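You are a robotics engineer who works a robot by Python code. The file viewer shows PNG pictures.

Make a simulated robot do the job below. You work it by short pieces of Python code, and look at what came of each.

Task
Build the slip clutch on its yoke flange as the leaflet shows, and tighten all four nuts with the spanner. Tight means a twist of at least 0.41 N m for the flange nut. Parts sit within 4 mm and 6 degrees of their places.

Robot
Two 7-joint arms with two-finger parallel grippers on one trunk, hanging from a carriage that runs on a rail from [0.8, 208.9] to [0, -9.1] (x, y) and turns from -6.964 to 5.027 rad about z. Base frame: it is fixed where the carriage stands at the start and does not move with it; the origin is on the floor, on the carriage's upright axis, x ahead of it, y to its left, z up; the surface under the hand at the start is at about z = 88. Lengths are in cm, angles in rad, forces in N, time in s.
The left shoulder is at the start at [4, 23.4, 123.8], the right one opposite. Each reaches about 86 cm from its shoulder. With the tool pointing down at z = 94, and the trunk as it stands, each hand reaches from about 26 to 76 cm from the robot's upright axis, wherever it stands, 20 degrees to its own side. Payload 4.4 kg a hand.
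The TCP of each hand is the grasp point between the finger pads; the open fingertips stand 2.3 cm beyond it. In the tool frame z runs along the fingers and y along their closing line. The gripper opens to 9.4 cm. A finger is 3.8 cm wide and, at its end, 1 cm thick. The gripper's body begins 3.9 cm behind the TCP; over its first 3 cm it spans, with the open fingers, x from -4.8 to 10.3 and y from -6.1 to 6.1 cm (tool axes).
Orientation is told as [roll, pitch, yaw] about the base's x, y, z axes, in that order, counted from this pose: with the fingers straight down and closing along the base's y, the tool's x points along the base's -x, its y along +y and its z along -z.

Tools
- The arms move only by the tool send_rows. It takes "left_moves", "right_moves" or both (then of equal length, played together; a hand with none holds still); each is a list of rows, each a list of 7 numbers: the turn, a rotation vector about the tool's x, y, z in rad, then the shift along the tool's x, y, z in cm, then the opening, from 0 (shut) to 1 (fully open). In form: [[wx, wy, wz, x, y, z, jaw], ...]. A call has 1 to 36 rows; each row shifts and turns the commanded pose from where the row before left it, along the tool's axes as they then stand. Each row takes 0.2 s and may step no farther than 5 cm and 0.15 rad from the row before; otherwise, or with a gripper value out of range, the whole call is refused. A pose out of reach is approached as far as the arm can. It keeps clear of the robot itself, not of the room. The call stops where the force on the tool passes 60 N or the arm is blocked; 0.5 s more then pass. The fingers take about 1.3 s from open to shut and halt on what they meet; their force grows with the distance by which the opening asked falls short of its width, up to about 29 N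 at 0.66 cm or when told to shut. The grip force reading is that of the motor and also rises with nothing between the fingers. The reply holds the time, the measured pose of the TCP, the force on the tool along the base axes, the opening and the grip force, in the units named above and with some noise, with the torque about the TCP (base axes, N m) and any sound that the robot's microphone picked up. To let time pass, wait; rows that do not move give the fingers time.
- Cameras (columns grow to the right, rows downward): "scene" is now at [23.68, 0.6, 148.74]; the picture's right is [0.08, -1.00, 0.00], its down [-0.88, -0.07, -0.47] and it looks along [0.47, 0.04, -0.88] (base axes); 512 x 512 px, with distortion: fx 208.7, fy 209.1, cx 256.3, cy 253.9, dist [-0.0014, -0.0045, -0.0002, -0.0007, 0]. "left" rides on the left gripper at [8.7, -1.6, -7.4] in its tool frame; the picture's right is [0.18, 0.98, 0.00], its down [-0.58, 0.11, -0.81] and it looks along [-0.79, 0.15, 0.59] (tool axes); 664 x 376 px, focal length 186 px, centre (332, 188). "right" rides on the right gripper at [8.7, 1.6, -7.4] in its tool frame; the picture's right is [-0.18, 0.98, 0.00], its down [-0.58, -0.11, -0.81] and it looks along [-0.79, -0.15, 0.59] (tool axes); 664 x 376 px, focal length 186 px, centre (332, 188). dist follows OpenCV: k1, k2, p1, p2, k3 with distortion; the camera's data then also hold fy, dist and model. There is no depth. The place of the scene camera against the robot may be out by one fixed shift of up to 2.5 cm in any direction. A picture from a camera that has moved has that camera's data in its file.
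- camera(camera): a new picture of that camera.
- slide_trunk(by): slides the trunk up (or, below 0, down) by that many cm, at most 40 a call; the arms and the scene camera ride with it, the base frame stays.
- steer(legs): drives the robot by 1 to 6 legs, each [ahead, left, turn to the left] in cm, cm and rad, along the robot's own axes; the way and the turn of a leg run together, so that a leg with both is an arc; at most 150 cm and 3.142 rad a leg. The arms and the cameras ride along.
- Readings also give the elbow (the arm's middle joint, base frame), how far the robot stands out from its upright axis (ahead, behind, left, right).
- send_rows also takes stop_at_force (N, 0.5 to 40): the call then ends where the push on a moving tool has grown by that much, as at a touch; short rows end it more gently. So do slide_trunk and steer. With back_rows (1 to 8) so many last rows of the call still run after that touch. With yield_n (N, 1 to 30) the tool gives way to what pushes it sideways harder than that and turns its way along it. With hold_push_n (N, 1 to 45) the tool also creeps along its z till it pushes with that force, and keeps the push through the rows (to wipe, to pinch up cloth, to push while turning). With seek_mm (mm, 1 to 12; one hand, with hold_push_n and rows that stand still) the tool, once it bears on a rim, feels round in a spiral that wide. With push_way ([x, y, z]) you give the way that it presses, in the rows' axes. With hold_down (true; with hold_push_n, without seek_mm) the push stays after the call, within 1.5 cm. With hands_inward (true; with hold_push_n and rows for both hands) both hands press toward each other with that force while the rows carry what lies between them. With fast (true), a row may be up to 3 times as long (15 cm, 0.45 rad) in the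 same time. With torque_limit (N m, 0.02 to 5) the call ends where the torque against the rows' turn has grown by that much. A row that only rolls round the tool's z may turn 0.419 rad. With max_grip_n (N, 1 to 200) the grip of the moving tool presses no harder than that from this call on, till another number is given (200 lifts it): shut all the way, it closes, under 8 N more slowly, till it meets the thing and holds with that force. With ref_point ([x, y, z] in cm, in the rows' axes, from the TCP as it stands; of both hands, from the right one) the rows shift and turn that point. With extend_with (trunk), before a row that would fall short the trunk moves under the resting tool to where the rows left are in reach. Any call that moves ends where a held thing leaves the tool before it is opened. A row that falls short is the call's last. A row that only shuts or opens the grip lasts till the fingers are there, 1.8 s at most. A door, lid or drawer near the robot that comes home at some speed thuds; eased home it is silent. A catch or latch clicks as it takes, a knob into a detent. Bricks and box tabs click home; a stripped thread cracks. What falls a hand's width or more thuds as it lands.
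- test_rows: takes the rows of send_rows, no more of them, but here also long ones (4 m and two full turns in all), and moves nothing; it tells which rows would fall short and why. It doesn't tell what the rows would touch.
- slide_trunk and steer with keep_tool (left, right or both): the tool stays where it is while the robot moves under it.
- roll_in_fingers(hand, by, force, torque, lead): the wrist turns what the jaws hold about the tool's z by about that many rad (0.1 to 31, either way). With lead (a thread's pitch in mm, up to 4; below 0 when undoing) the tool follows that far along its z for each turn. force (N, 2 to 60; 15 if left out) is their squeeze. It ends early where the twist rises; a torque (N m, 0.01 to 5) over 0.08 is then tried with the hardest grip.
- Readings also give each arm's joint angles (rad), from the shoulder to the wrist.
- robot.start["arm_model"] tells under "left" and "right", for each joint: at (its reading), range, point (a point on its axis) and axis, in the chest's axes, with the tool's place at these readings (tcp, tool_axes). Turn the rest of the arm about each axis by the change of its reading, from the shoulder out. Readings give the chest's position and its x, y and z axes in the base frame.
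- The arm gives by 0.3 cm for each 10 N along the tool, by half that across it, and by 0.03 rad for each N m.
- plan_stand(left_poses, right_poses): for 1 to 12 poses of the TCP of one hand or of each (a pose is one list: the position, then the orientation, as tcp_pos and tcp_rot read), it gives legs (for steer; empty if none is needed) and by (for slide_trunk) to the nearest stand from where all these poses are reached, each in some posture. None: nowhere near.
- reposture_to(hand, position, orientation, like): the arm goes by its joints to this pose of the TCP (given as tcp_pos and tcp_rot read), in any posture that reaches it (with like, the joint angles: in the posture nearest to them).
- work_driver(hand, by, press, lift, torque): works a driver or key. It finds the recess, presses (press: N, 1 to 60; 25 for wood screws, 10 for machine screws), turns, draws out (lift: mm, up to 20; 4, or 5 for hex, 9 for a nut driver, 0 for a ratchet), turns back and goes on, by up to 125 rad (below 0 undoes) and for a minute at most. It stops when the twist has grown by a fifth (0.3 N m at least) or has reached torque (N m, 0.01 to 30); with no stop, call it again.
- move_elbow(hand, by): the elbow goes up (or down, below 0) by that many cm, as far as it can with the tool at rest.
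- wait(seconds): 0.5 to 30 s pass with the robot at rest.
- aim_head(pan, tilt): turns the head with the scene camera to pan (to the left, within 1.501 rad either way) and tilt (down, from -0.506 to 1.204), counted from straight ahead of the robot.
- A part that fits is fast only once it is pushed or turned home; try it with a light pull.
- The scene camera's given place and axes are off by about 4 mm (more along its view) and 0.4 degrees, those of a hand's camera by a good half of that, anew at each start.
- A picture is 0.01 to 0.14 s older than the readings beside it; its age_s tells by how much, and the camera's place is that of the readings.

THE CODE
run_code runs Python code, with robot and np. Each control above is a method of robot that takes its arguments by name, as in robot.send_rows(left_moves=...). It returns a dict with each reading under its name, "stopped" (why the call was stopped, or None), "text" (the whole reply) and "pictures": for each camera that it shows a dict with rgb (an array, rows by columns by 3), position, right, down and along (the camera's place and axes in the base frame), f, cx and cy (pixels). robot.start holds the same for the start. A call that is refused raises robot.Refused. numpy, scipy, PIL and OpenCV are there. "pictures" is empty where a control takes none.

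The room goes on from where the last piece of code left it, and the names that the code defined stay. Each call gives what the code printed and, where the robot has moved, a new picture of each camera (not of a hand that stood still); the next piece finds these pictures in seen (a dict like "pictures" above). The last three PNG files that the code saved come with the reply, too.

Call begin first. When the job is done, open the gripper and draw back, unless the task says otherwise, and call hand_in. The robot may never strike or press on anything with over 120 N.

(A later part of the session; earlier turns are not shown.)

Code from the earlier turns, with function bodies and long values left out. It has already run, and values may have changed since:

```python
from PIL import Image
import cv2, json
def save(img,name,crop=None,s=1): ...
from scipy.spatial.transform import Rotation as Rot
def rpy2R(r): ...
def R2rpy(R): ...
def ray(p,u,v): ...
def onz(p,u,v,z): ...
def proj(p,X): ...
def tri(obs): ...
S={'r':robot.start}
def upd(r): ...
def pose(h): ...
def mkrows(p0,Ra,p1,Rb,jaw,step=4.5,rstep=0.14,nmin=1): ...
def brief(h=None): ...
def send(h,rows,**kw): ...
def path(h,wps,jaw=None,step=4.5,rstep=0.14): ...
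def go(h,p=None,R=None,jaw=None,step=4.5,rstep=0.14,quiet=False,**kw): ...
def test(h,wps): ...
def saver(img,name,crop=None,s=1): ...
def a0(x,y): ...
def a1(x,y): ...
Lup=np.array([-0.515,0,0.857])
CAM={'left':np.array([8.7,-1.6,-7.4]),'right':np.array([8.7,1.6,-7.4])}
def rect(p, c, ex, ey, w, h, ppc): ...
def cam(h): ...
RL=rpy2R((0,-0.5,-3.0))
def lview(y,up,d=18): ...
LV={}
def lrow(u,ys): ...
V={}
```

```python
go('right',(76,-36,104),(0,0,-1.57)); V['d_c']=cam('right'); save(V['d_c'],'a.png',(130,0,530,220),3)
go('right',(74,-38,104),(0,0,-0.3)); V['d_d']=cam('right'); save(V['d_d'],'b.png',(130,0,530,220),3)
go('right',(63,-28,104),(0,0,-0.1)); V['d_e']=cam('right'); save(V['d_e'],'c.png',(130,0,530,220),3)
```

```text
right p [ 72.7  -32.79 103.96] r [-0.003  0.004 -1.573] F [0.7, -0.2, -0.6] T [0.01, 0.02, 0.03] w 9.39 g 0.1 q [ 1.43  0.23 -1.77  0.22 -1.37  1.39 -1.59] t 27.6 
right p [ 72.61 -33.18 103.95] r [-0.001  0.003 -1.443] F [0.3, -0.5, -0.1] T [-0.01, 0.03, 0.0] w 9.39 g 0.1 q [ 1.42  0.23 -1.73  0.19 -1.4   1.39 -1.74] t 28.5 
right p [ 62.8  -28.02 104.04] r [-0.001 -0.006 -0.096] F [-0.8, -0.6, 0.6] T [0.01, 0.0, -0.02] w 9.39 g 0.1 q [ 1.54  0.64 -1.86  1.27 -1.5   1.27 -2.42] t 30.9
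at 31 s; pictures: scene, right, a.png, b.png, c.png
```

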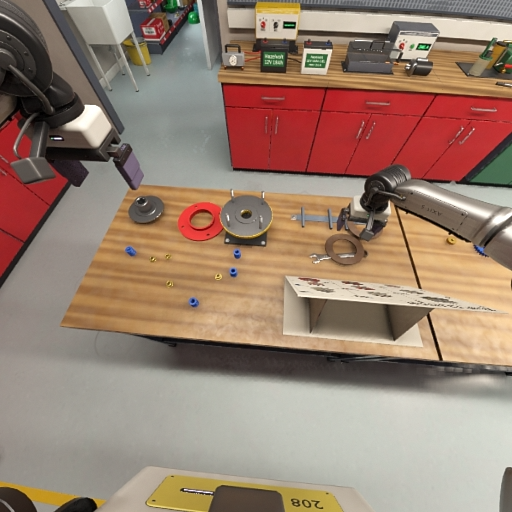

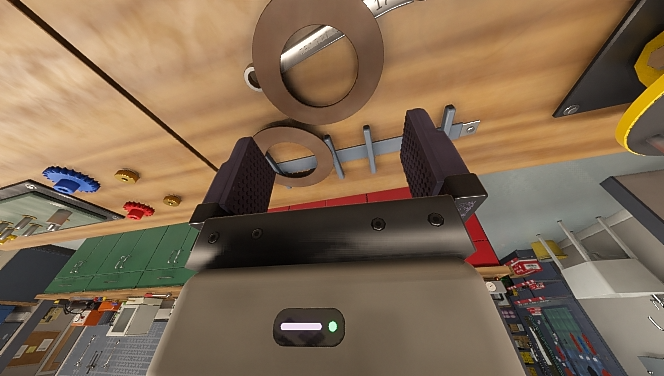

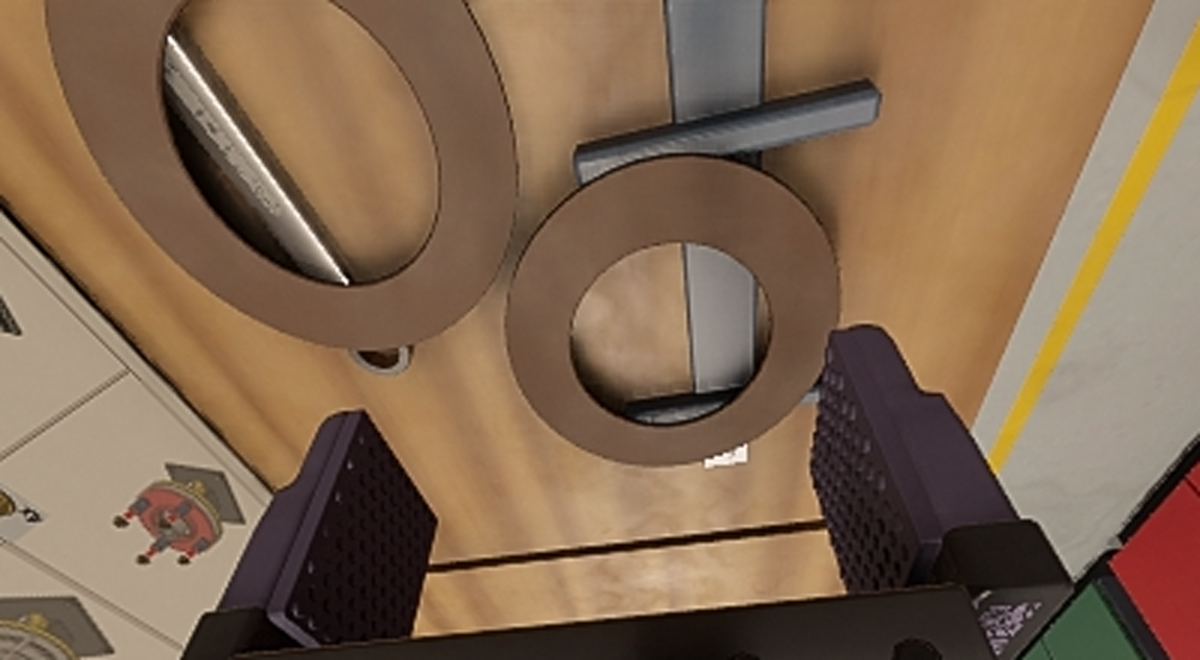

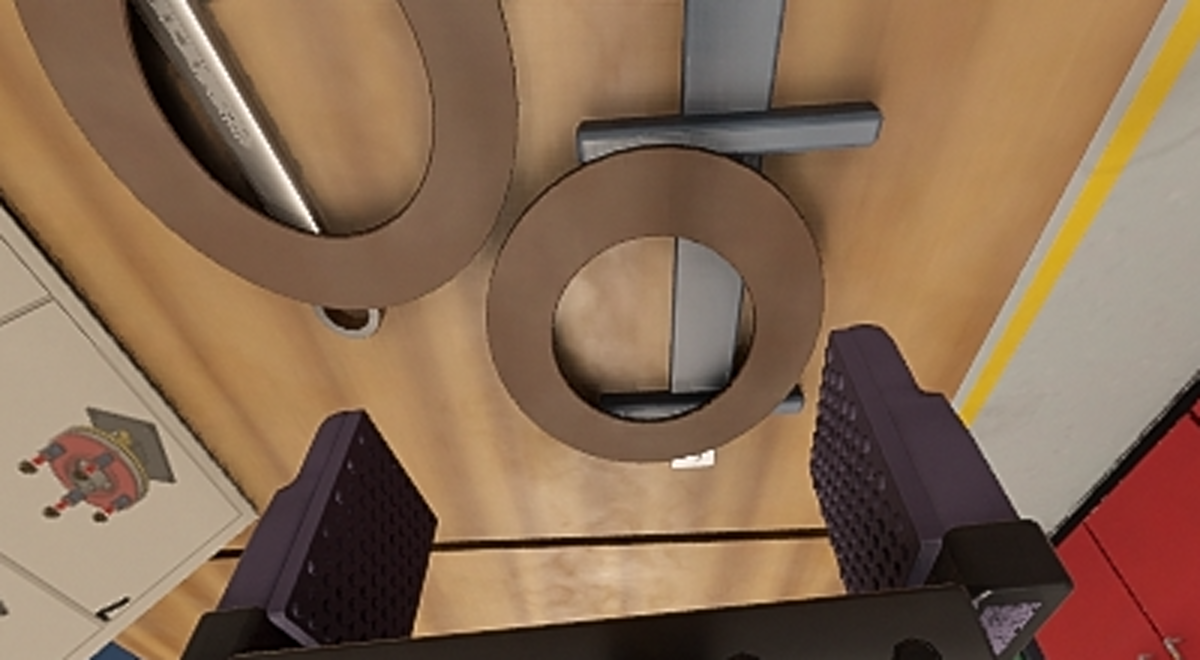

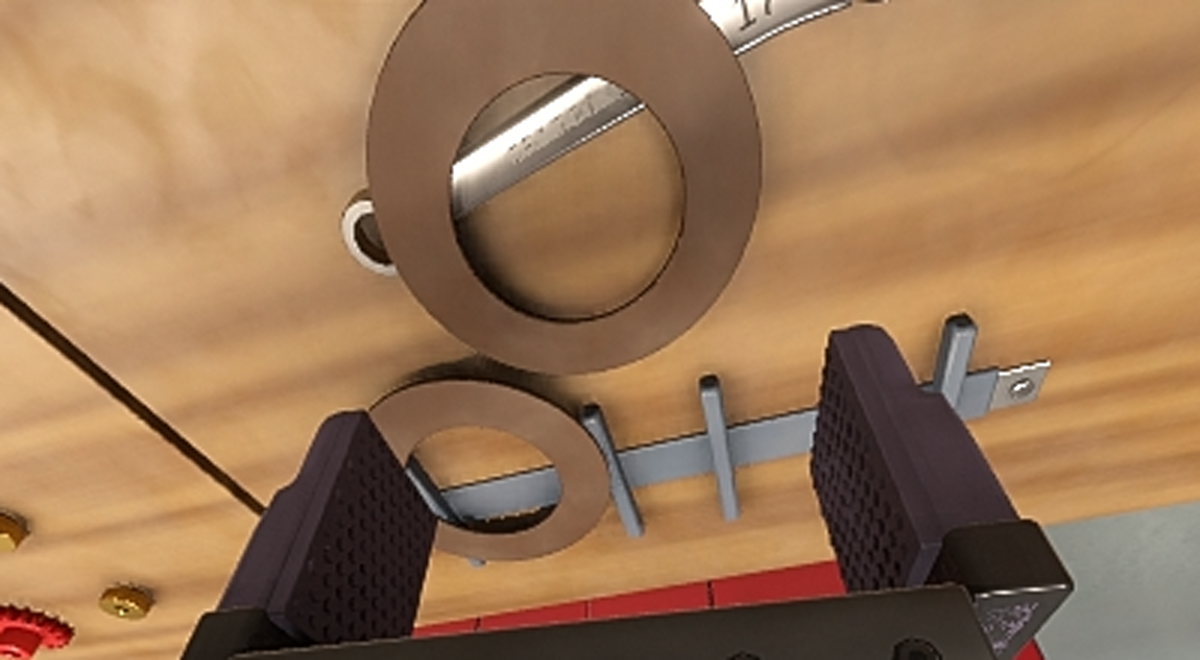

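```python
from scipy.optimize import least_squares
from scipy.ndimage import map_coordinates, gaussian_filter
def basis(n):
    n=np.array(n,float);n/=np.linalg.norm(n);a=np.cross([0,1,0],n);a/=np.linalg.norm(a);return a,np.cross(n,a),n
def circ(c,r,tilt=(0,0),N=90,th=None):
    a,b,n=basis([tilt[0],tilt[1],1]);t=np.linspace(0,2*np.pi,N,endpoint=False) if th is None else th
    return np.array(c)+r*(np.cos(t)[:,None]*a+np.sin(t)[:,None]*b)
def overlay(p,curves,name,crop=None,s=3,flip=False):
    if crop is None:
        uv=np.vstack([proj(p,c) for c in curves]);H,W=p['rgb'].shape[:2]
        crop=(int(max(0,uv[:,0].min()-15)),int(max(0,uv[:,1].min()-15)),int(min(W,uv[:,0].max()+15)),int(min(H,uv[:,1].max()+15)))
    a=cv2.resize(np.ascontiguousarray(p['rgb'][crop[1]:crop[3],crop[0]:crop[2]]),None,fx=s,fy=s,interpolation=cv2.INTER_CUBIC)
    for c in curves:
        for u,v in proj(p,c):
            cv2.circle(a,(int(round((u-crop[0]+.5)*s-.5)),int(round((v-crop[1]+.5)*s-.5))),1,(0,255,0),-1)
    if name: Image.fromarray(a).save(name)
    return a
def tile(ims,name,cols=3):
    h=max(i.shape[0] for i in ims);w=max(i.shape[1] for i in ims);rows=(len(ims)+cols-1)//cols
    o=np.zeros((rows*h,min(cols,len(ims))*w,3),np.uint8)
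    for k,i in enumerate(ims): o[k//cols*h:k//cols*h+i.shape[0],k%cols*w:k%cols*w+i.shape[1]]=i
    Image.fromarray(o).save(name)
GM={}
m=np.zeros((376,664),np.uint8)
cv2.fillPoly(m,[np.array([(140,376),(186,262),(186,205),(212,170),(237,134),(254,134),(278,172),(272,208),(404,193),(397,150),(403,108),(428,105),(448,130),(468,170),(490,190),(480,250),(530,376)])],1);GM['right']=m
m=np.zeros((376,664),np.uint8)
cv2.fillPoly(m,[np.array([(135,376),(184,250),(172,195),(195,172),(215,135),(238,107),(260,111),(267,150),(256,198),(390,208),(385,175),(408,137),(426,139),(450,172),(472,210),(478,265),(522,376)])],1);GM['left']=m
def edges(p,X,h,w=4,thr=4):
    uv=proj(p,X);t=np.roll(uv,-1,0)-np.roll(uv,1,0);t/=np.linalg.norm(t,axis=1)[:,None]+1e-9;n=np.stack([t[:,1],-t[:,0]],1)
    if '_f' not in p: p['_f']=gaussian_filter(p['rgb'].astype(float),(0.6,0.6,0))
    s=np.arange(-w,w+.01,.25);Q=uv[:,None]+s[None,:,None]*n[:,None]
    I=np.stack([map_coordinates(p['_f'][...,k],[Q[...,1],Q[...,0]],order=1,mode='nearest') for k in range(3)],-1)
    G=np.linalg.norm(I[:,4:]-I[:,:-4],axis=-1);ss=s[2:-2];k=G.argmax(1);g=G.max(1)
    H,W=p['rgb'].shape[:2];ok=(g>thr)&(k>0)&(k<len(ss)-1)&(uv[:,0]>3)&(uv[:,0]<W-4)&(uv[:,1]>3)&(uv[:,1]<H-4)
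    if h in GM:
        ok&=GM[h][np.clip(uv[:,1].astype(int),0,H-1),np.clip(uv[:,0].astype(int),0,W-1)]==0
    ok&=((X-p['position'])@p['along'])>1
    return uv+ss[k][:,None]*n,n,ok
def fitmodel(views,model,x0,ws=(8,5,3,2,2),free=None,h='right'):
    x=np.array(x0,float);free=list(range(len(x))) if free is None else list(free)
    for w in ws:
        D=[[edges(p,X,p.get('h',h),w) for X in model(x)] for p in views]
        def res(z):
            y=x.copy();y[free]=z;M=model(y);o=[]
            for p,d in zip(views,D):
                for X,(e,n,ok) in zip(M,d): o.append((((proj(p,X)-e)*n).sum(1))[ok])
            return np.concatenate(o)
        s=least_squares(res,x[free],loss='cauchy',f_scale=max(.4,w/5));x[free]=s.x
    print('fit',x,'med',np.median(abs(s.fun)).round(2),'n',len(s.fun))
    return x
ring=lambda x:[circ(x[:3],x[5],x[3:5]),circ(x[:3],x[6],x[3:5])]
print(tri([(V['d_a'],350,118),(V['d_b'],313,99),(V['d_e'],130+567/3,197/3)]))
print(tri([(V['d_c'],130+671/3,335/3),(V['d_e'],130+486/3,478/3)]))
```

```text
(array([ 62.905, -29.583,  86.847]), [0.111, 0.029, 0.098])
(array([ 74.57 , -38.467,  88.421]), [0.162, 0.162])
at 31 s; pictures: none, as the robot has not moved
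```

```python
vs=[V[k] for k in ('d_a','d_b','d_c','d_d','d_e')]
D1=fitmodel(vs,ring,[63,-29.3,88.3,0,0,5.8,3.5])
D2=fitmodel(vs,ring,[74.5,-38.2,89,0,0,5.8,3.5])
tile([overlay(p,ring(D1)+ring(D2),None,(200,0,480,200),2) for p in vs],'a.png')
```

```text
fit [ 63.336 -29.206  87.857  -0.172   0.045   6.156   4.027] med 0.6 n 326
fit [ 74.383 -38.211  89.387   0.009  -0.013   7.018   4.294] med 0.26 n 581
at 31 s; pictures: a.png
```

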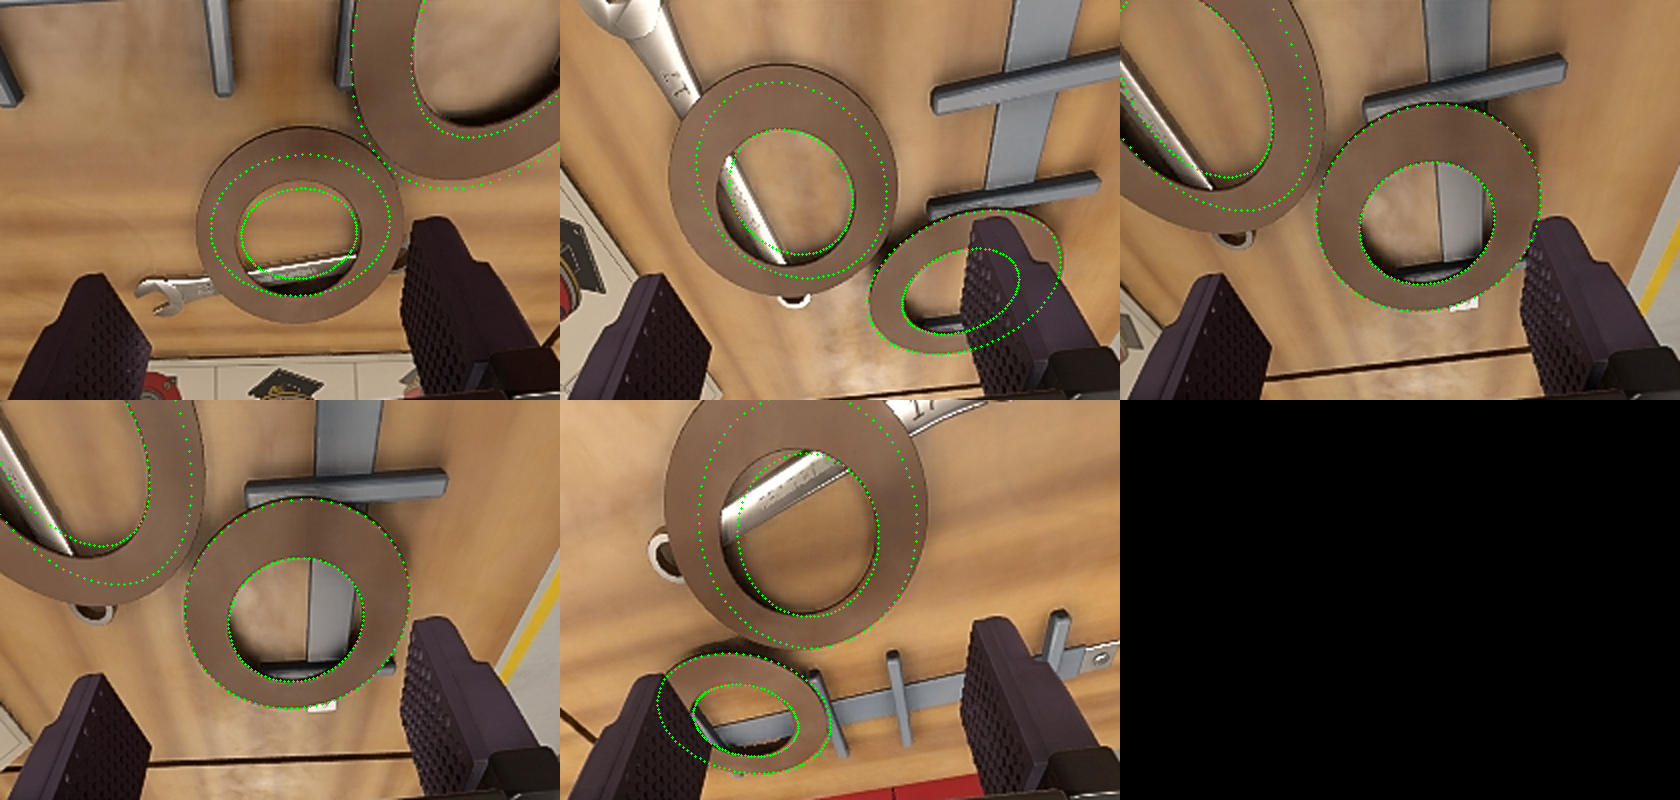

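```python
D1=fitmodel(vs,ring,[63,-29.3,88.8,0.05,0,7.0,4.28],free=range(5))
D1=fitmodel(vs,ring,D1,ws=(2,2))
tile([overlay(p,ring(D1)+ring(D2),None,(200,0,480,200),2) for p in vs],'a.png')
go('right',(62,-15,114),(0,0,-0.1))
upd(robot.slide_trunk(by=-8)); brief()
go('right',(66,-8,112),(0,0,-0.3));
go('right',(66,6,112),(0,0,-0.3)); V['f_a']=cam('right'); save(V['f_a'],'b.png',(130,0,530,220),3)
```

```text
fit [ 63.131 -29.165  88.791   0.102   0.055   7.      4.28 ] med 0.43 n 495
fit [ 63.144 -29.134  88.865   0.099   0.059   6.97    4.264] med 0.43 n 489
right p [ 62.25 -15.05 114.61] r [ 0.004  0.004 -0.107] F [0.9, 0.2, -0.4] T [0.01, -0.03, 0.01] w 9.39 g 0.0 q [ 1.7   0.46 -1.81  1.34 -1.41  1.42 -2.18] t 32.2 
left p [ 49.42  28.82 123.66] r [-0.001 -0.001 -0.002] F [-0.5, 0.5, 0.2] T [0.0, 0.02, -0.02] w 9.39 g 0.1 q [ 1.62  0.89 -1.16  1.8  -1.43  2.   -2.19] t 33.7 
right p [ 62.35 -15.09 106.56] r [ 0.005  0.005 -0.109] F [0.8, -0.6, 0.6] T [-0.04, 0.0, 0.01] w 9.39 g 0.0 q [ 1.71  0.46 -1.83  1.33 -1.39  1.41 -2.19] t 33.7 
right p [ 66.06  -7.94 111.76] r [-0.001  0.001 -0.299] F [0.5, -0.2, -0.3] T [-0.02, -0.01, -0.02] w 9.39 g 0.1 q [ 1.75  0.22 -1.79  1.02 -1.33  1.52 -2.06] t 34.7 
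right p [ 66.16   6.2  112.03] r [-0.003  0.001 -0.296] F [-0.6, 0.0, -0.3] T [0.03, 0.01, -0.01] w 9.39 g 0.0 q [ 1.7  -0.19 -1.76  0.56 -1.32  1.58 -2.11] t 35.9
at 36 s; pictures: scene, right, left, a.png, b.png
```

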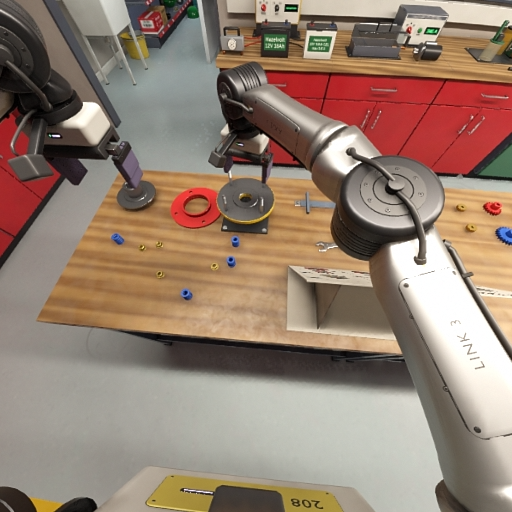

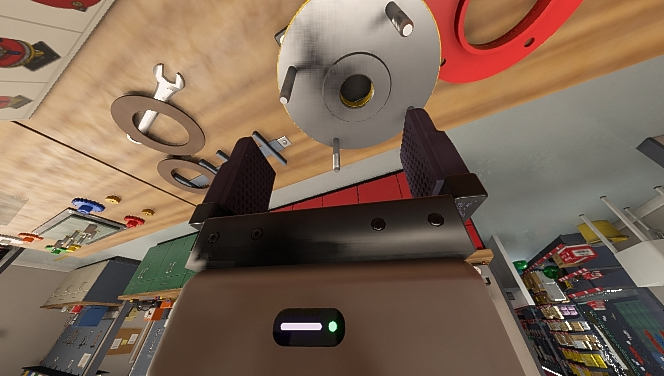

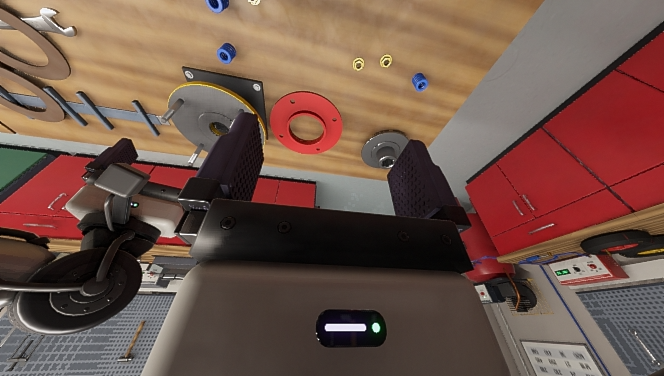

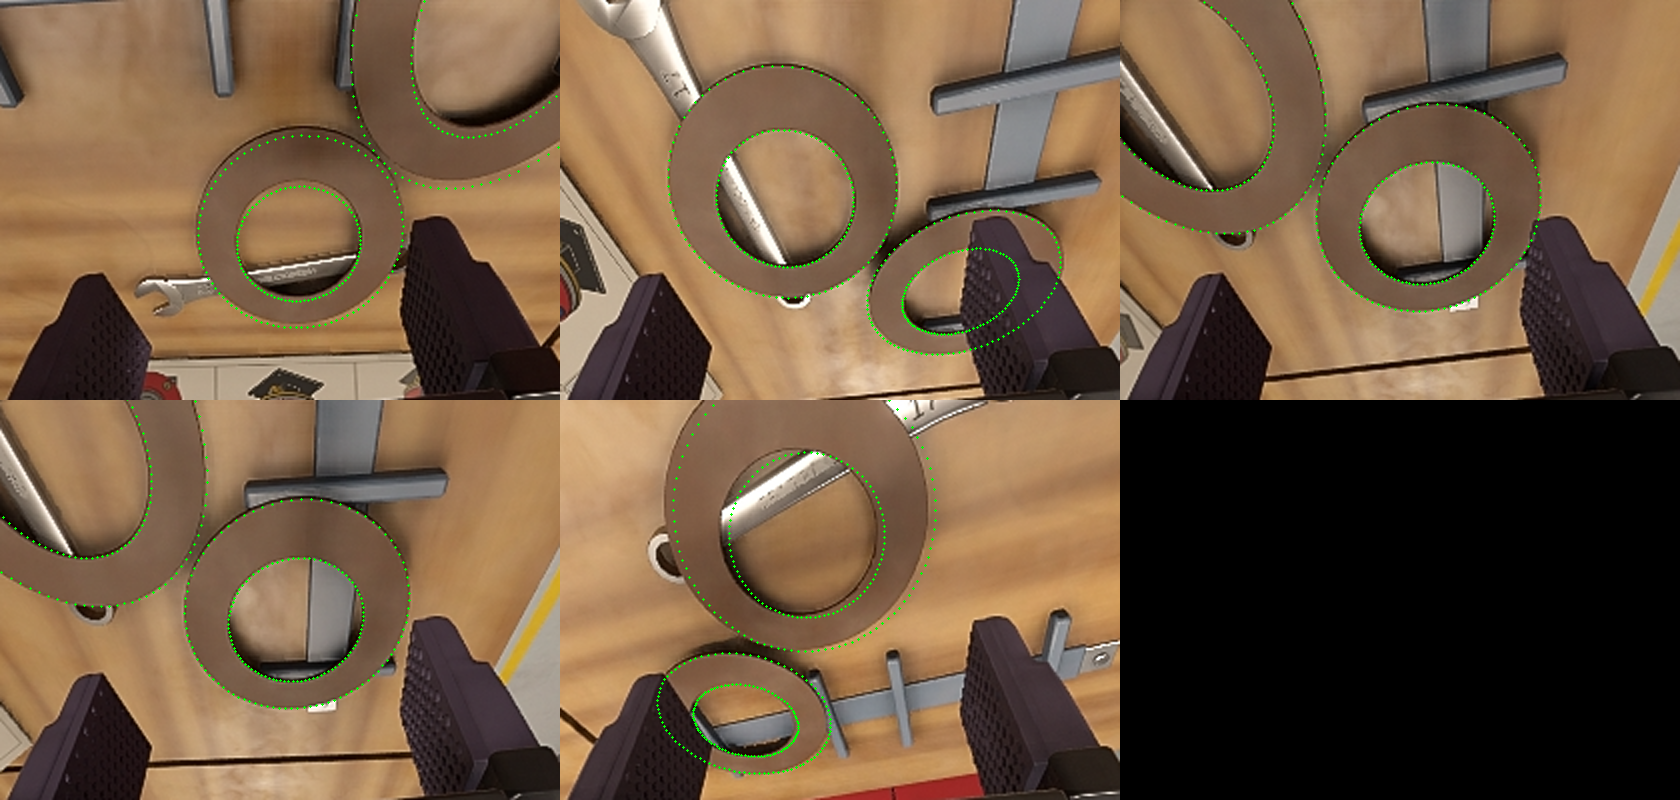

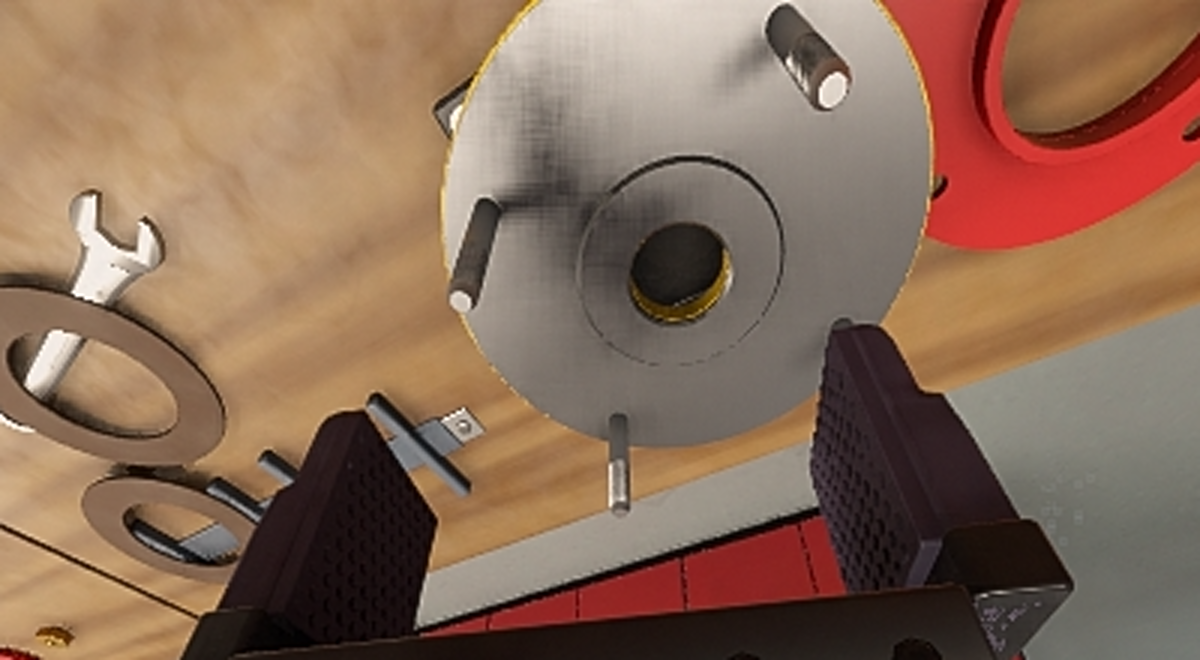

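```python
def wait(t=0.5):
    return upd(robot.wait(seconds=t))
wait(); brief('right')
go('right',(66,6,112),(0,0,-1.0)); wait(); brief('right'); wait(1); brief('right')
go('right',(66,6,112),(0,0,-1.0)); wait(); brief('right')
send('right',[[0,0,0,0,0,0,1]]*2); brief('right')
send('right',[[0,0,0,0.1,0,0,1]]); brief('right'); wait(); brief('right')
send('right',[[0,0,0,-0.1,0,0,1]]); brief('right'); wait(); brief('right')
```

```text
right p [ 66.18   6.15 112.03] r [-0.003 -0.001 -0.296] F [-0.7, 0.0, -0.4] T [0.02, 0.0, 0.03] w 9.39 g 0.1 q [ 1.7  -0.19 -1.76  0.56 -1.32  1.57 -2.11] t 36.4 
right p [ 65.49   5.92 112.  ] r [-0.001  0.    -1.01 ] F [-0.5, 0.2, -0.1] T [0.0, -0.04, -0.02] w 9.39 g 0.1 q [ 1.72 -0.16 -1.78  0.62 -1.3   1.56 -1.37] t 37.9 
right p [ 65.49   5.91 112.02] r [-0.001 -0.001 -1.002] F [0.4, 0.2, 0.2] T [0.0, 0.0, 0.03] w 9.39 g 0.1 q [ 1.72 -0.16 -1.78  0.62 -1.3   1.56 -1.37] t 38.4 
right p [ 65.49   5.91 112.02] r [-0.001 -0.001 -1.002] F [0.7, 0.4, 0.5] T [0.0, -0.01, 0.0] w 9.39 g 0.0 q [ 1.72 -0.16 -1.78  0.62 -1.3   1.56 -1.37] t 39.4 
right p [ 66.18   6.02 112.01] r [-0.001  0.001 -1.002] F [-0.9, -0.2, 0.0] T [0.01, 0.0, 0.02] w 9.39 g 0.0 q [ 1.71 -0.18 -1.78  0.56 -1.3   1.57 -1.4 ] t 39.9 
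right p [ 66.17   6.01 111.98] r [-0.001 -0.001 -1.002] F [-0.1, -0.2, -0.1] T [-0.01, 0.01, -0.02] w 9.39 g 0.1 q [ 1.71 -0.18 -1.78  0.57 -1.3   1.57 -1.4 ] t 40.4 
right p [ 66.17   6.01 111.99] r [-0.001 -0.001 -1.002] F [0.1, -0.4, 0.3] T [-0.02, 0.0, 0.01] w 9.39 g 0.0 q [ 1.71 -0.18 -1.78  0.57 -1.3   1.57 -1.4 ] t 40.9 
right p [ 66.17   6.   111.99] r [-0.001 -0.001 -1.002] F [-0.3, 0.0, 0.2] T [0.0, 0.04, 0.0] w 9.39 g 0.0 q [ 1.71 -0.18 -1.78  0.57 -1.3   1.57 -1.4 ] t 41.2 
right p [ 66.17   6.01 111.99] r [-0.001 -0.001 -1.002] F [0.2, 0.0, 0.3] T [0.01, -0.02, -0.01] w 9.39 g 0.1 q [ 1.71 -0.18 -1.78  0.57 -1.3   1.57 -1.4 ] t 41.7 
right p [ 66.17   6.01 111.99] r [-0.001 -0.001 -1.002] F [-1.0, 0.5, 0.4] T [0.03, 0.0, -0.01] w 9.39 g 0.2 q [ 1.71 -0.18 -1.78  0.57 -1.3   1.57 -1.4 ] t 42.0 
right p [ 66.17   6.01 111.99] r [-0.001 -0.001 -1.002] F [0.9, 0.1, -0.2] T [0.0, -0.01, -0.04] w 9.39 g 0.0 q [ 1.71 -0.18 -1.78  0.57 -1.3   1.57 -1.4 ] t 42.5
at 43 s; pictures: scene, right
```

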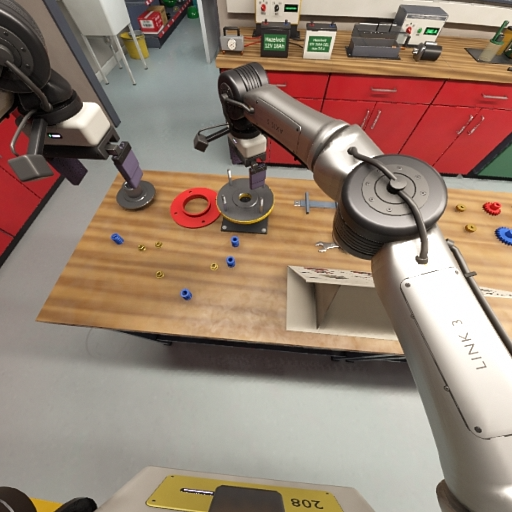

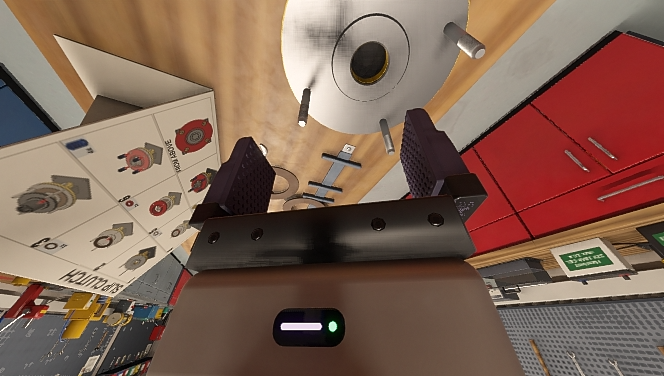

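```python
go('right',(62,4,114),(0,0,-1.0))
r=upd(robot.steer(legs=[[0,0,0.55]],keep_tool='right')); print(r['text'])
r=upd(robot.slide_trunk(by=5,keep_tool='right')); brief(); print(r['right_elbow'])
```

```text
right p [ 61.99   4.03 113.76] r [-0.001 -0.001 -1.002] F [-0.7, -0.1, 0.4] T [0.0, -0.01, -0.01] w 9.39 g 0.0 q [ 1.78  0.01 -1.78  1.   -1.28  1.52 -1.18] t 43.5 
time_s: 48.4
left_tcp_pos: [27.11, 50.29, 123.51]
left_tcp_rot: [0.001, 0.0, 0.549]
left_wrist_force: [-0.1, 0.6, -0.9]
left_torque: [0.02, 0.01, 0.02]
left_width: 9.39
left_gripper_force: 0.0
left_joint angles: [1.618, 0.894, -1.157, 1.803, -1.428, 2.0, -2.192]
left_elbow: [-1.18, 58.87, 125.99]
right_tcp_pos: [61.86, 4.02, 113.77]
right_tcp_rot: [0.004, 0.006, -1.005]
right_wrist_force: [0.4, 0.9, -0.4]
right_torque: [-0.05, -0.01, 0.0]
right_width: 9.39
right_gripper_force: 0.0
right_joint angles: [1.922, 0.852, -1.89, 1.676, -1.347, 1.492, -0.812]
right_elbow: [51.14, -27.09, 131.75]
trunk travel left (down, up): [-37.1, 39.9]
robot x, y, heading: [-0.01, -0.25, 0.545]
stands out: [61.1, 9.4, 58.8, 57.5]
chest position: [-0.01, 0.0, 123.37]
chest axes: [[0.8533, 0.5215, 0.0], [-0.5215, 0.8533, 0.0001], [0.0001, -0.0001, 1.0]]
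head pan, tilt: [0.077, 1.077]
left p [ 27.05  50.21 128.58] r [0.001 0.    0.549] F [0.6, 0.5, -0.2] T [0.02, 0.0, -0.05] w 9.39 g 0.0 q [ 1.62  0.89 -1.16  1.8  -1.42  2.   -2.19] t 49.9 
right p [ 61.86   3.98 113.73] r [ 0.004  0.006 -1.005] F [-0.8, 0.4, 0.4] T [0.0, -0.05, -0.03] w 9.39 g 0.0 q [ 1.86  0.85 -1.93  1.69 -1.4   1.4  -0.8 ] t 49.9 
[51.71, -26.72, 134.96]
at 50 s; pictures: scene, right, left
```

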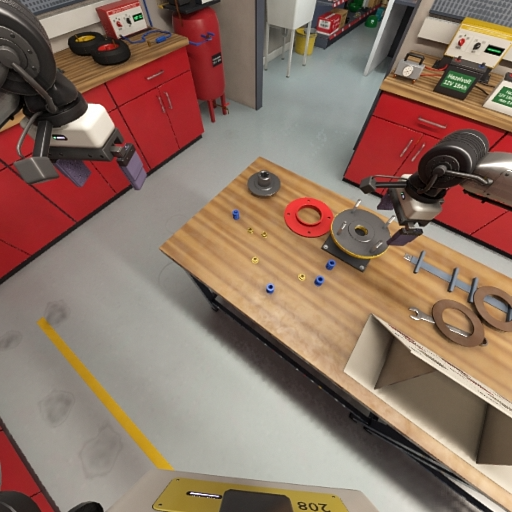

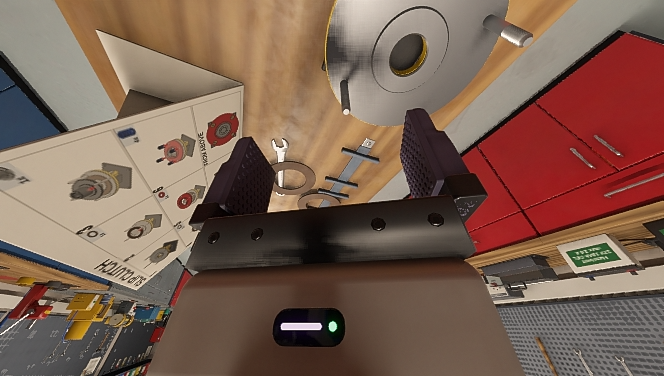

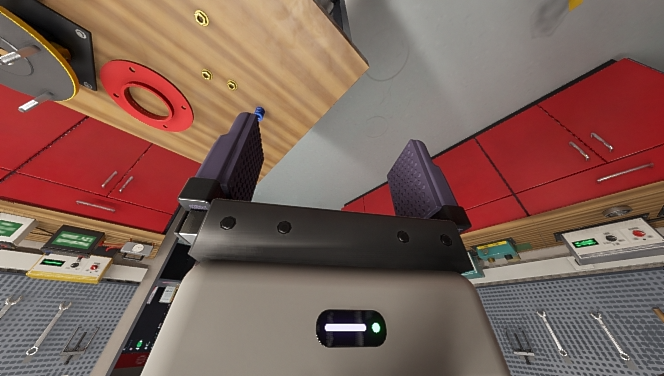

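```python
upd(robot.aim_head(pan=-0.45,tilt=1.0))
def shot(h):
    wait(0.5); r=upd(robot.camera(camera=h)) if False else None
    p=cam(h); p['h']=h; p['tcp'],p['R']=pose(h); return p
CV=[]
for yaw,off,z in [(-1.0,2,110),(0.2,3,110),(0.2,1,116),(-0.6,0,117),(-1.6,2,110),(-2.3,0,117),(-3.1,2,110),(-3.7,1,115),(-4.3,2,110)]:
    c=np.array([69.7,7.6,z])-off*np.array([np.cos(yaw),np.sin(yaw),0])
    go('right',c,(0,0,yaw),quiet=True); p=shot('right'); CV.append(p)
    print(c,p['tcp']-c,R2rpy(p['R']),np.round(S['r']['right_joint angles'],2))
tile([p['rgb'][0:200,200:480] for p in CV],'a.png')
save(np.array(Image.open('a.png')),'a.png',None,2)
```

```text
[ 68.619   9.283 110.   ] [-0.059 -0.013 -0.11 ] [-0.006 -0.002 -0.995] [ 1.72  0.65 -1.9   1.3  -1.39  1.38 -0.99]
[ 66.76    7.004 110.   ] [ 0.16  -0.154  0.02 ] [ 0.003 -0.006  0.196] [ 1.7   0.74 -1.85  1.44 -1.45  1.4  -2.12]
[ 68.72    7.401 116.   ] [0.01  0.169 0.35 ] [0.003 0.004 0.204] [ 1.78  0.7  -1.82  1.33 -1.38  1.5  -2.19]
[ 69.7   7.6 117. ] [-0.1   0.05 -0.24] [ 0.003 -0.001 -0.604] [ 1.83  0.68 -1.88  1.28 -1.34  1.48 -1.43]
[ 69.758   9.599 110.   ] [ 0.112 -0.169  0.16 ] [-0.002 -0.004 -1.599] [ 1.73  0.62 -1.95  1.23 -1.35  1.36 -0.43]
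[ 69.7   7.6 117. ] [-0.1  -0.04 -0.28] [-0.001 -0.001 -2.3  ] [ 1.88  0.66 -1.99  1.28 -1.27  1.43  0.26]
[ 71.698   7.683 110.   ] [-0.038  0.067  0.26 ] [ 0.002  0.001 -3.097] [ 1.78  0.62 -2.04  1.18 -1.28  1.32  0.99]
[ 70.548   7.07  115.   ] [ 0.072  0.02  -0.23 ] [-0.003  0.005  2.579] [ 1.89  0.64 -2.09  1.26 -1.23  1.35  1.62]
[ 70.502   5.768 110.   ] [ 0.018  0.052 -0.03 ] [ 0.    -0.002  1.984] [ 1.86  0.66 -2.17  1.28 -1.22  1.24  2.21]
at 69 s; pictures: scene, right, a.png
```

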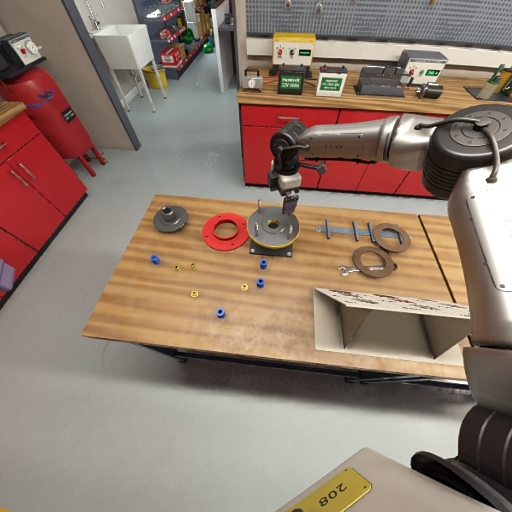

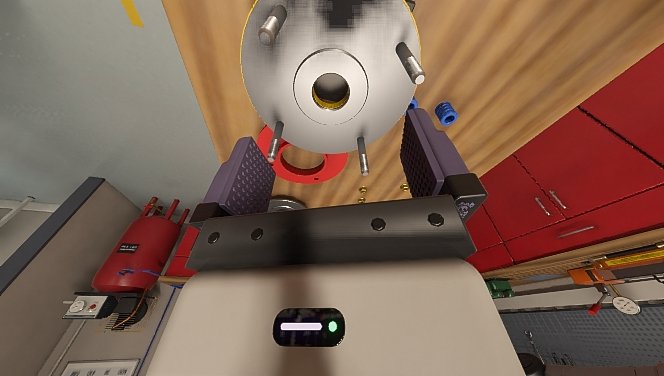

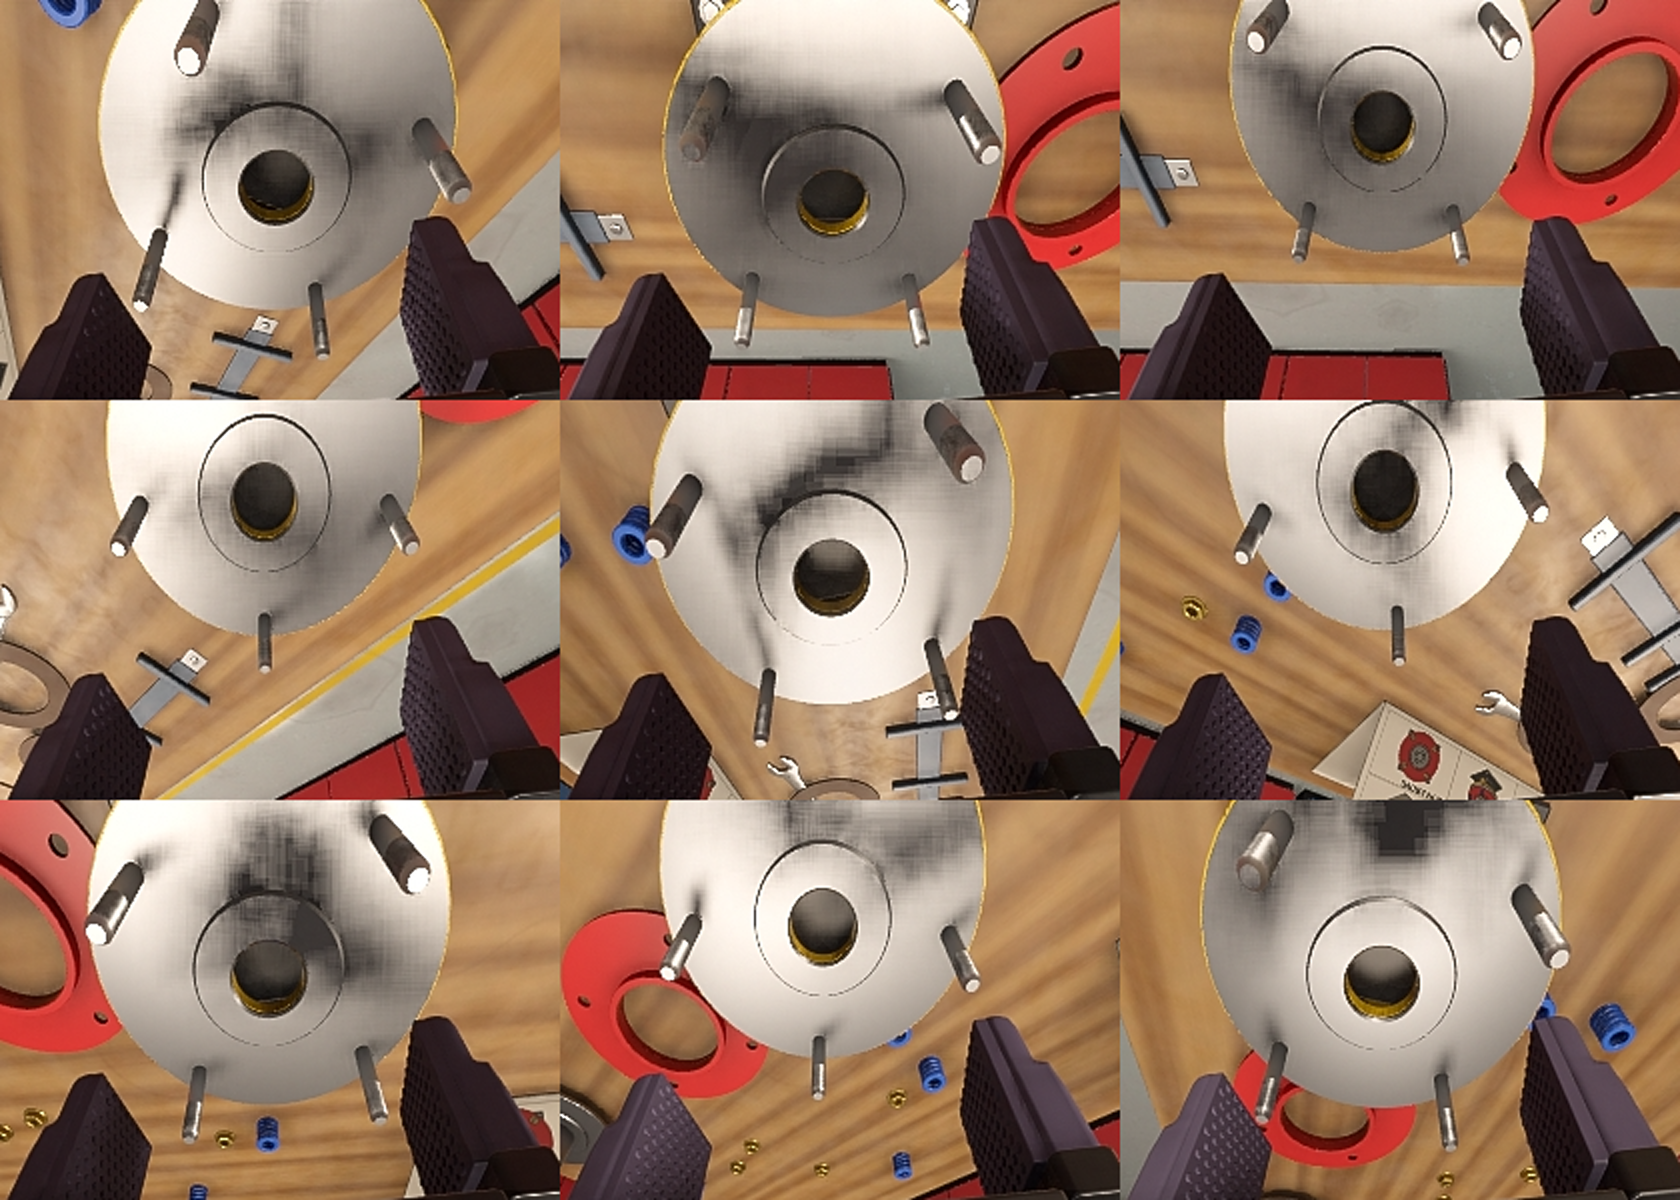

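```python
pts=[[(188,58),(459,194),(141,304),(322,353)],[(692,151),(989,153),(743,341),(922,342)],[(1256,41),(1511,45),(1298,258),(1463,260)],[(119,548),(412,548),(265,667)],[(656,547),(970,467),(761,741),(950,714)],[(1242,556),(1540,513),(1398,660)],[(97,932),(417,877),(190,1138),(380,1116)],[(668,973),(972,985),(818,1095)],[(1252,876),(1559,959),(1263,1116),(1451,1145)]]
OB=[]
st0=np.array([[69.7+a*5.9,7.6+b*5.9,102] for a,b in [(-1,-1),(1,-1),(1,1),(-1,1)]])
for k,l in enumerate(pts):
    for x,y in l:
        u=(x-k%3*560+.5)/2-.5+200; v=(y-k//3*400+.5)/2-.5
        j=np.linalg.norm(proj(CV[k],st0)-[u,v],axis=1).argmin(); OB.append((k,j,u,v))
def adj(p,c):
    # c: 3 shift (camera axes), 3 rot (camera axes)
    if 'raw' not in p: p['raw']={k:np.array(p[k]) for k in ('position','right','down','along')}
    q=dict(p);w=p['raw'];A=np.stack([w['right'],w['down'],w['along']],1)
    q['position']=w['position']+A@c[:3];B=A@Rot.from_rotvec(c[3:6]).as_matrix()
    q['right'],q['down'],q['along']=B.T
    return q
def res(x):
    st=x[6:].reshape(4,3);Q=[adj(p,x[:6]) for p in CV]
    return np.concatenate([proj(Q[k],st[j])[0]-[u,v] for k,j,u,v in OB]+[x[:3]/0.3*.3,x[3:6]/0.005*.3])
s=least_squares(res,np.r_[np.zeros(6),st0.ravel()]);print(s.x[:6]);print(s.x[6:].reshape(4,3));print(s.fun[:-6].reshape(-1,2).T, s.fun.std())
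print(CV[0]['R'].T@(CV[0]['position']-CV[0]['tcp']),CV[4]['R'].T@(CV[4]['position']-CV[4]['tcp']))
```

```text
[ 0.017  0.255 -0.393 -0.012  0.002  0.007]
[[ 64.486   1.959 102.8  ]
 [ 75.733   1.834 102.707]
 [ 75.772  13.165 102.754]
 [ 64.495  13.239 102.782]]
[[-1.077 -1.209 -0.44  -0.735 -0.411  0.123 -1.252 -0.209  0.292  0.718  0.097  0.13  -0.868 -0.318 -0.492  1.144  1.798  0.711  0.706 -0.779 -0.055  0.442
  -0.84   0.268 -0.749 -0.494  1.613  0.972  1.005  0.274 -0.866  0.247 -0.154]
 [ 0.481 -0.774 -0.298 -0.244 -1.456 -1.53   0.344  0.343  1.301  1.627  0.257  0.317  0.277 -0.962  0.33  -0.037  0.371 -0.103 -0.937 -0.354 -0.562 -0.525
   0.22   0.111  0.03   1.095 -0.963 -0.88  -0.641  0.44   0.803  1.028  0.622]] 0.7443671191209129
[ 8.628  1.774 -7.538] [ 8.63   1.622 -7.308]
at 69 s; pictures: none, as the robot has not moved
```

```python
for p in CV:
    A=np.stack([p['right'],p['down'],p['along']],1)
    B=p['R'].T@A
    if p is CV[0]: B0=B
    print(p['R'].T@(p['position']-p['tcp']),Rot.from_matrix(B0.T@B).as_rotvec().round(4), p['position']-p['tcp']-p['R']@CAM['right'])
r=robot.camera(camera='right');print(r.keys());print(r['text'])
for i in range(3):
    p=cam('right');print(p['position'],p['along'],p['age_s'])
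def fromtcp(p):
    q={k:v for k,v in p.items() if k!='raw'};q['position']=p['tcp']+p['R']@CAM[p['h']];A=p['R']@B0;q['right'],q['down'],q['along']=A.T;return q
CV0=CV;CV=[fromtcp(p) for p in CV0]
s=least_squares(res,np.r_[np.zeros(6),st0.ravel()]);print(s.x[:6]);print(s.x[6:].reshape(4,3));print(s.fun[:-6].reshape(-1,2).T, s.fun.std())
CV=CV0
```

```text
[ 8.628  1.774 -7.538] [-0. -0.  0.] [0.186 0.035 0.137]
[ 8.598  1.678 -7.547] [-0.001 -0.002 -0.004] [0.084 0.095 0.148]
[ 8.775  1.535 -7.4  ] [-0.001 -0.001 -0.001] [-0.06  -0.079  0.   ]
[ 8.479  1.651 -7.374] [-0.003  0.001 -0.   ] [ 0.211 -0.084 -0.026]
[ 8.63   1.622 -7.308] [-0.001  0.002 -0.   ] [ 0.02  -0.071 -0.092]
[ 8.67   1.84  -7.581] [-0.001 -0.002  0.   ] [ 0.16  -0.182  0.18 ]
[ 8.79   1.728 -7.218] [ 0.001 -0.001 -0.   ] [ 0.095 -0.124 -0.182]
[ 8.816  1.582 -7.471] [-0.002 -0.001 -0.002] [ 0.108 -0.047  0.071]
[ 8.931  1.662 -7.408] [ 0.    -0.001  0.003] [ 0.036 -0.236  0.007]
dict_keys(['stopped', 'text', 'taken', 'pictures'])
taken
[ 72.59  -3.04 117.36] [-0.182  0.786 -0.591] 0.093
[ 72.59  -3.04 117.36] [-0.182  0.786 -0.591] 0.093
[ 72.59  -3.04 117.36] [-0.182  0.786 -0.591] 0.093
[ 0.092 -0.209  0.039 -0.013  0.002  0.004]
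[[ 64.454   2.108 102.354]
 [ 75.572   2.037 102.307]
 [ 75.594  13.204 102.294]
 [ 64.452  13.234 102.332]]
[[-0.241  0.562 -0.08   0.164  0.261  1.024 -0.521  0.482 -0.55   0.07  -0.256 -0.238  0.428 -0.146  0.239  0.502 -0.419  0.048 -0.251 -0.406  0.421  0.616
  -0.392 -1.28  -0.627 -1.166  0.618 -0.376  0.212  0.614  0.307  0.302  0.138]
 [ 0.518 -0.511  0.026  0.393  0.143 -0.096  1.803  1.267 -0.843 -0.212 -0.669 -0.735  1.25   0.003  0.854  0.35   0.601 -0.453 -1.029  0.122  0.162  0.014
  -0.692  0.095 -1.258  0.101 -0.076  0.037 -0.169 -0.735 -0.015  0.004  0.078]] 0.5708313103325957
at 69 s; pictures: none, as the robot has not moved
```

```python
for rpy,c in [((0,0.3,-4.3),(70,11,110)),((0.35,-0.1,-3.1),(70,10,112)),((-0.35,0.25,-2.3),(72,10,111)),((0,-0.2,-1.6),(70,11,112)),((0.3,0.3,-0.6),(70,6,111)),((0,0.35,0.1),(71,7,109))]:
    go('right',c,rpy,quiet=True); p=shot('right'); CV.append(p)
    print(c,p['tcp']-c,R2rpy(p['R']),np.round(S['r']['right_joint angles'],2))
ST=s.x[6:].reshape(4,3)
tile([overlay(p,[ST,circ((70.03,7.64,96.8),9.8)],None,(180,0,500,200),2) for p in CV[9:]],'a.png')
```

```text
(70, 11, 110) [-0.11  0.51  0.08] [-0.002  0.296  1.979] [ 1.84  0.42 -2.21  1.14 -1.33  1.41  2.33]
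(70, 10, 112) [ 0.1  -0.38  0.19] [ 0.352 -0.1   -3.097] [ 1.77  0.41 -2.09  0.98 -1.28  1.67  0.96]
(72, 10, 111) [ 0.04 -0.22 -0.17] [-0.354  0.245 -2.302] [ 1.61  0.74 -1.73  1.17 -1.15  1.19  0.01]
(70, 11, 112) [-0.02 -0.02 -0.04] [-0.    -0.204 -1.6  ] [ 1.74  0.49 -1.94  1.09 -1.38  1.57 -0.44]
(70, 6, 111) [-0.05  0.12  0.11] [ 0.304  0.296 -0.596] [ 1.6   0.88 -1.69  1.38 -1.25  1.16 -1.52]
(71, 7, 109) [-0.03  0.1  -0.02] [0.004 0.351 0.1  ] [ 1.57  0.55 -1.73  0.87 -1.23  1.7  -2.38]
at 84 s; pictures: scene, right, a.png
```

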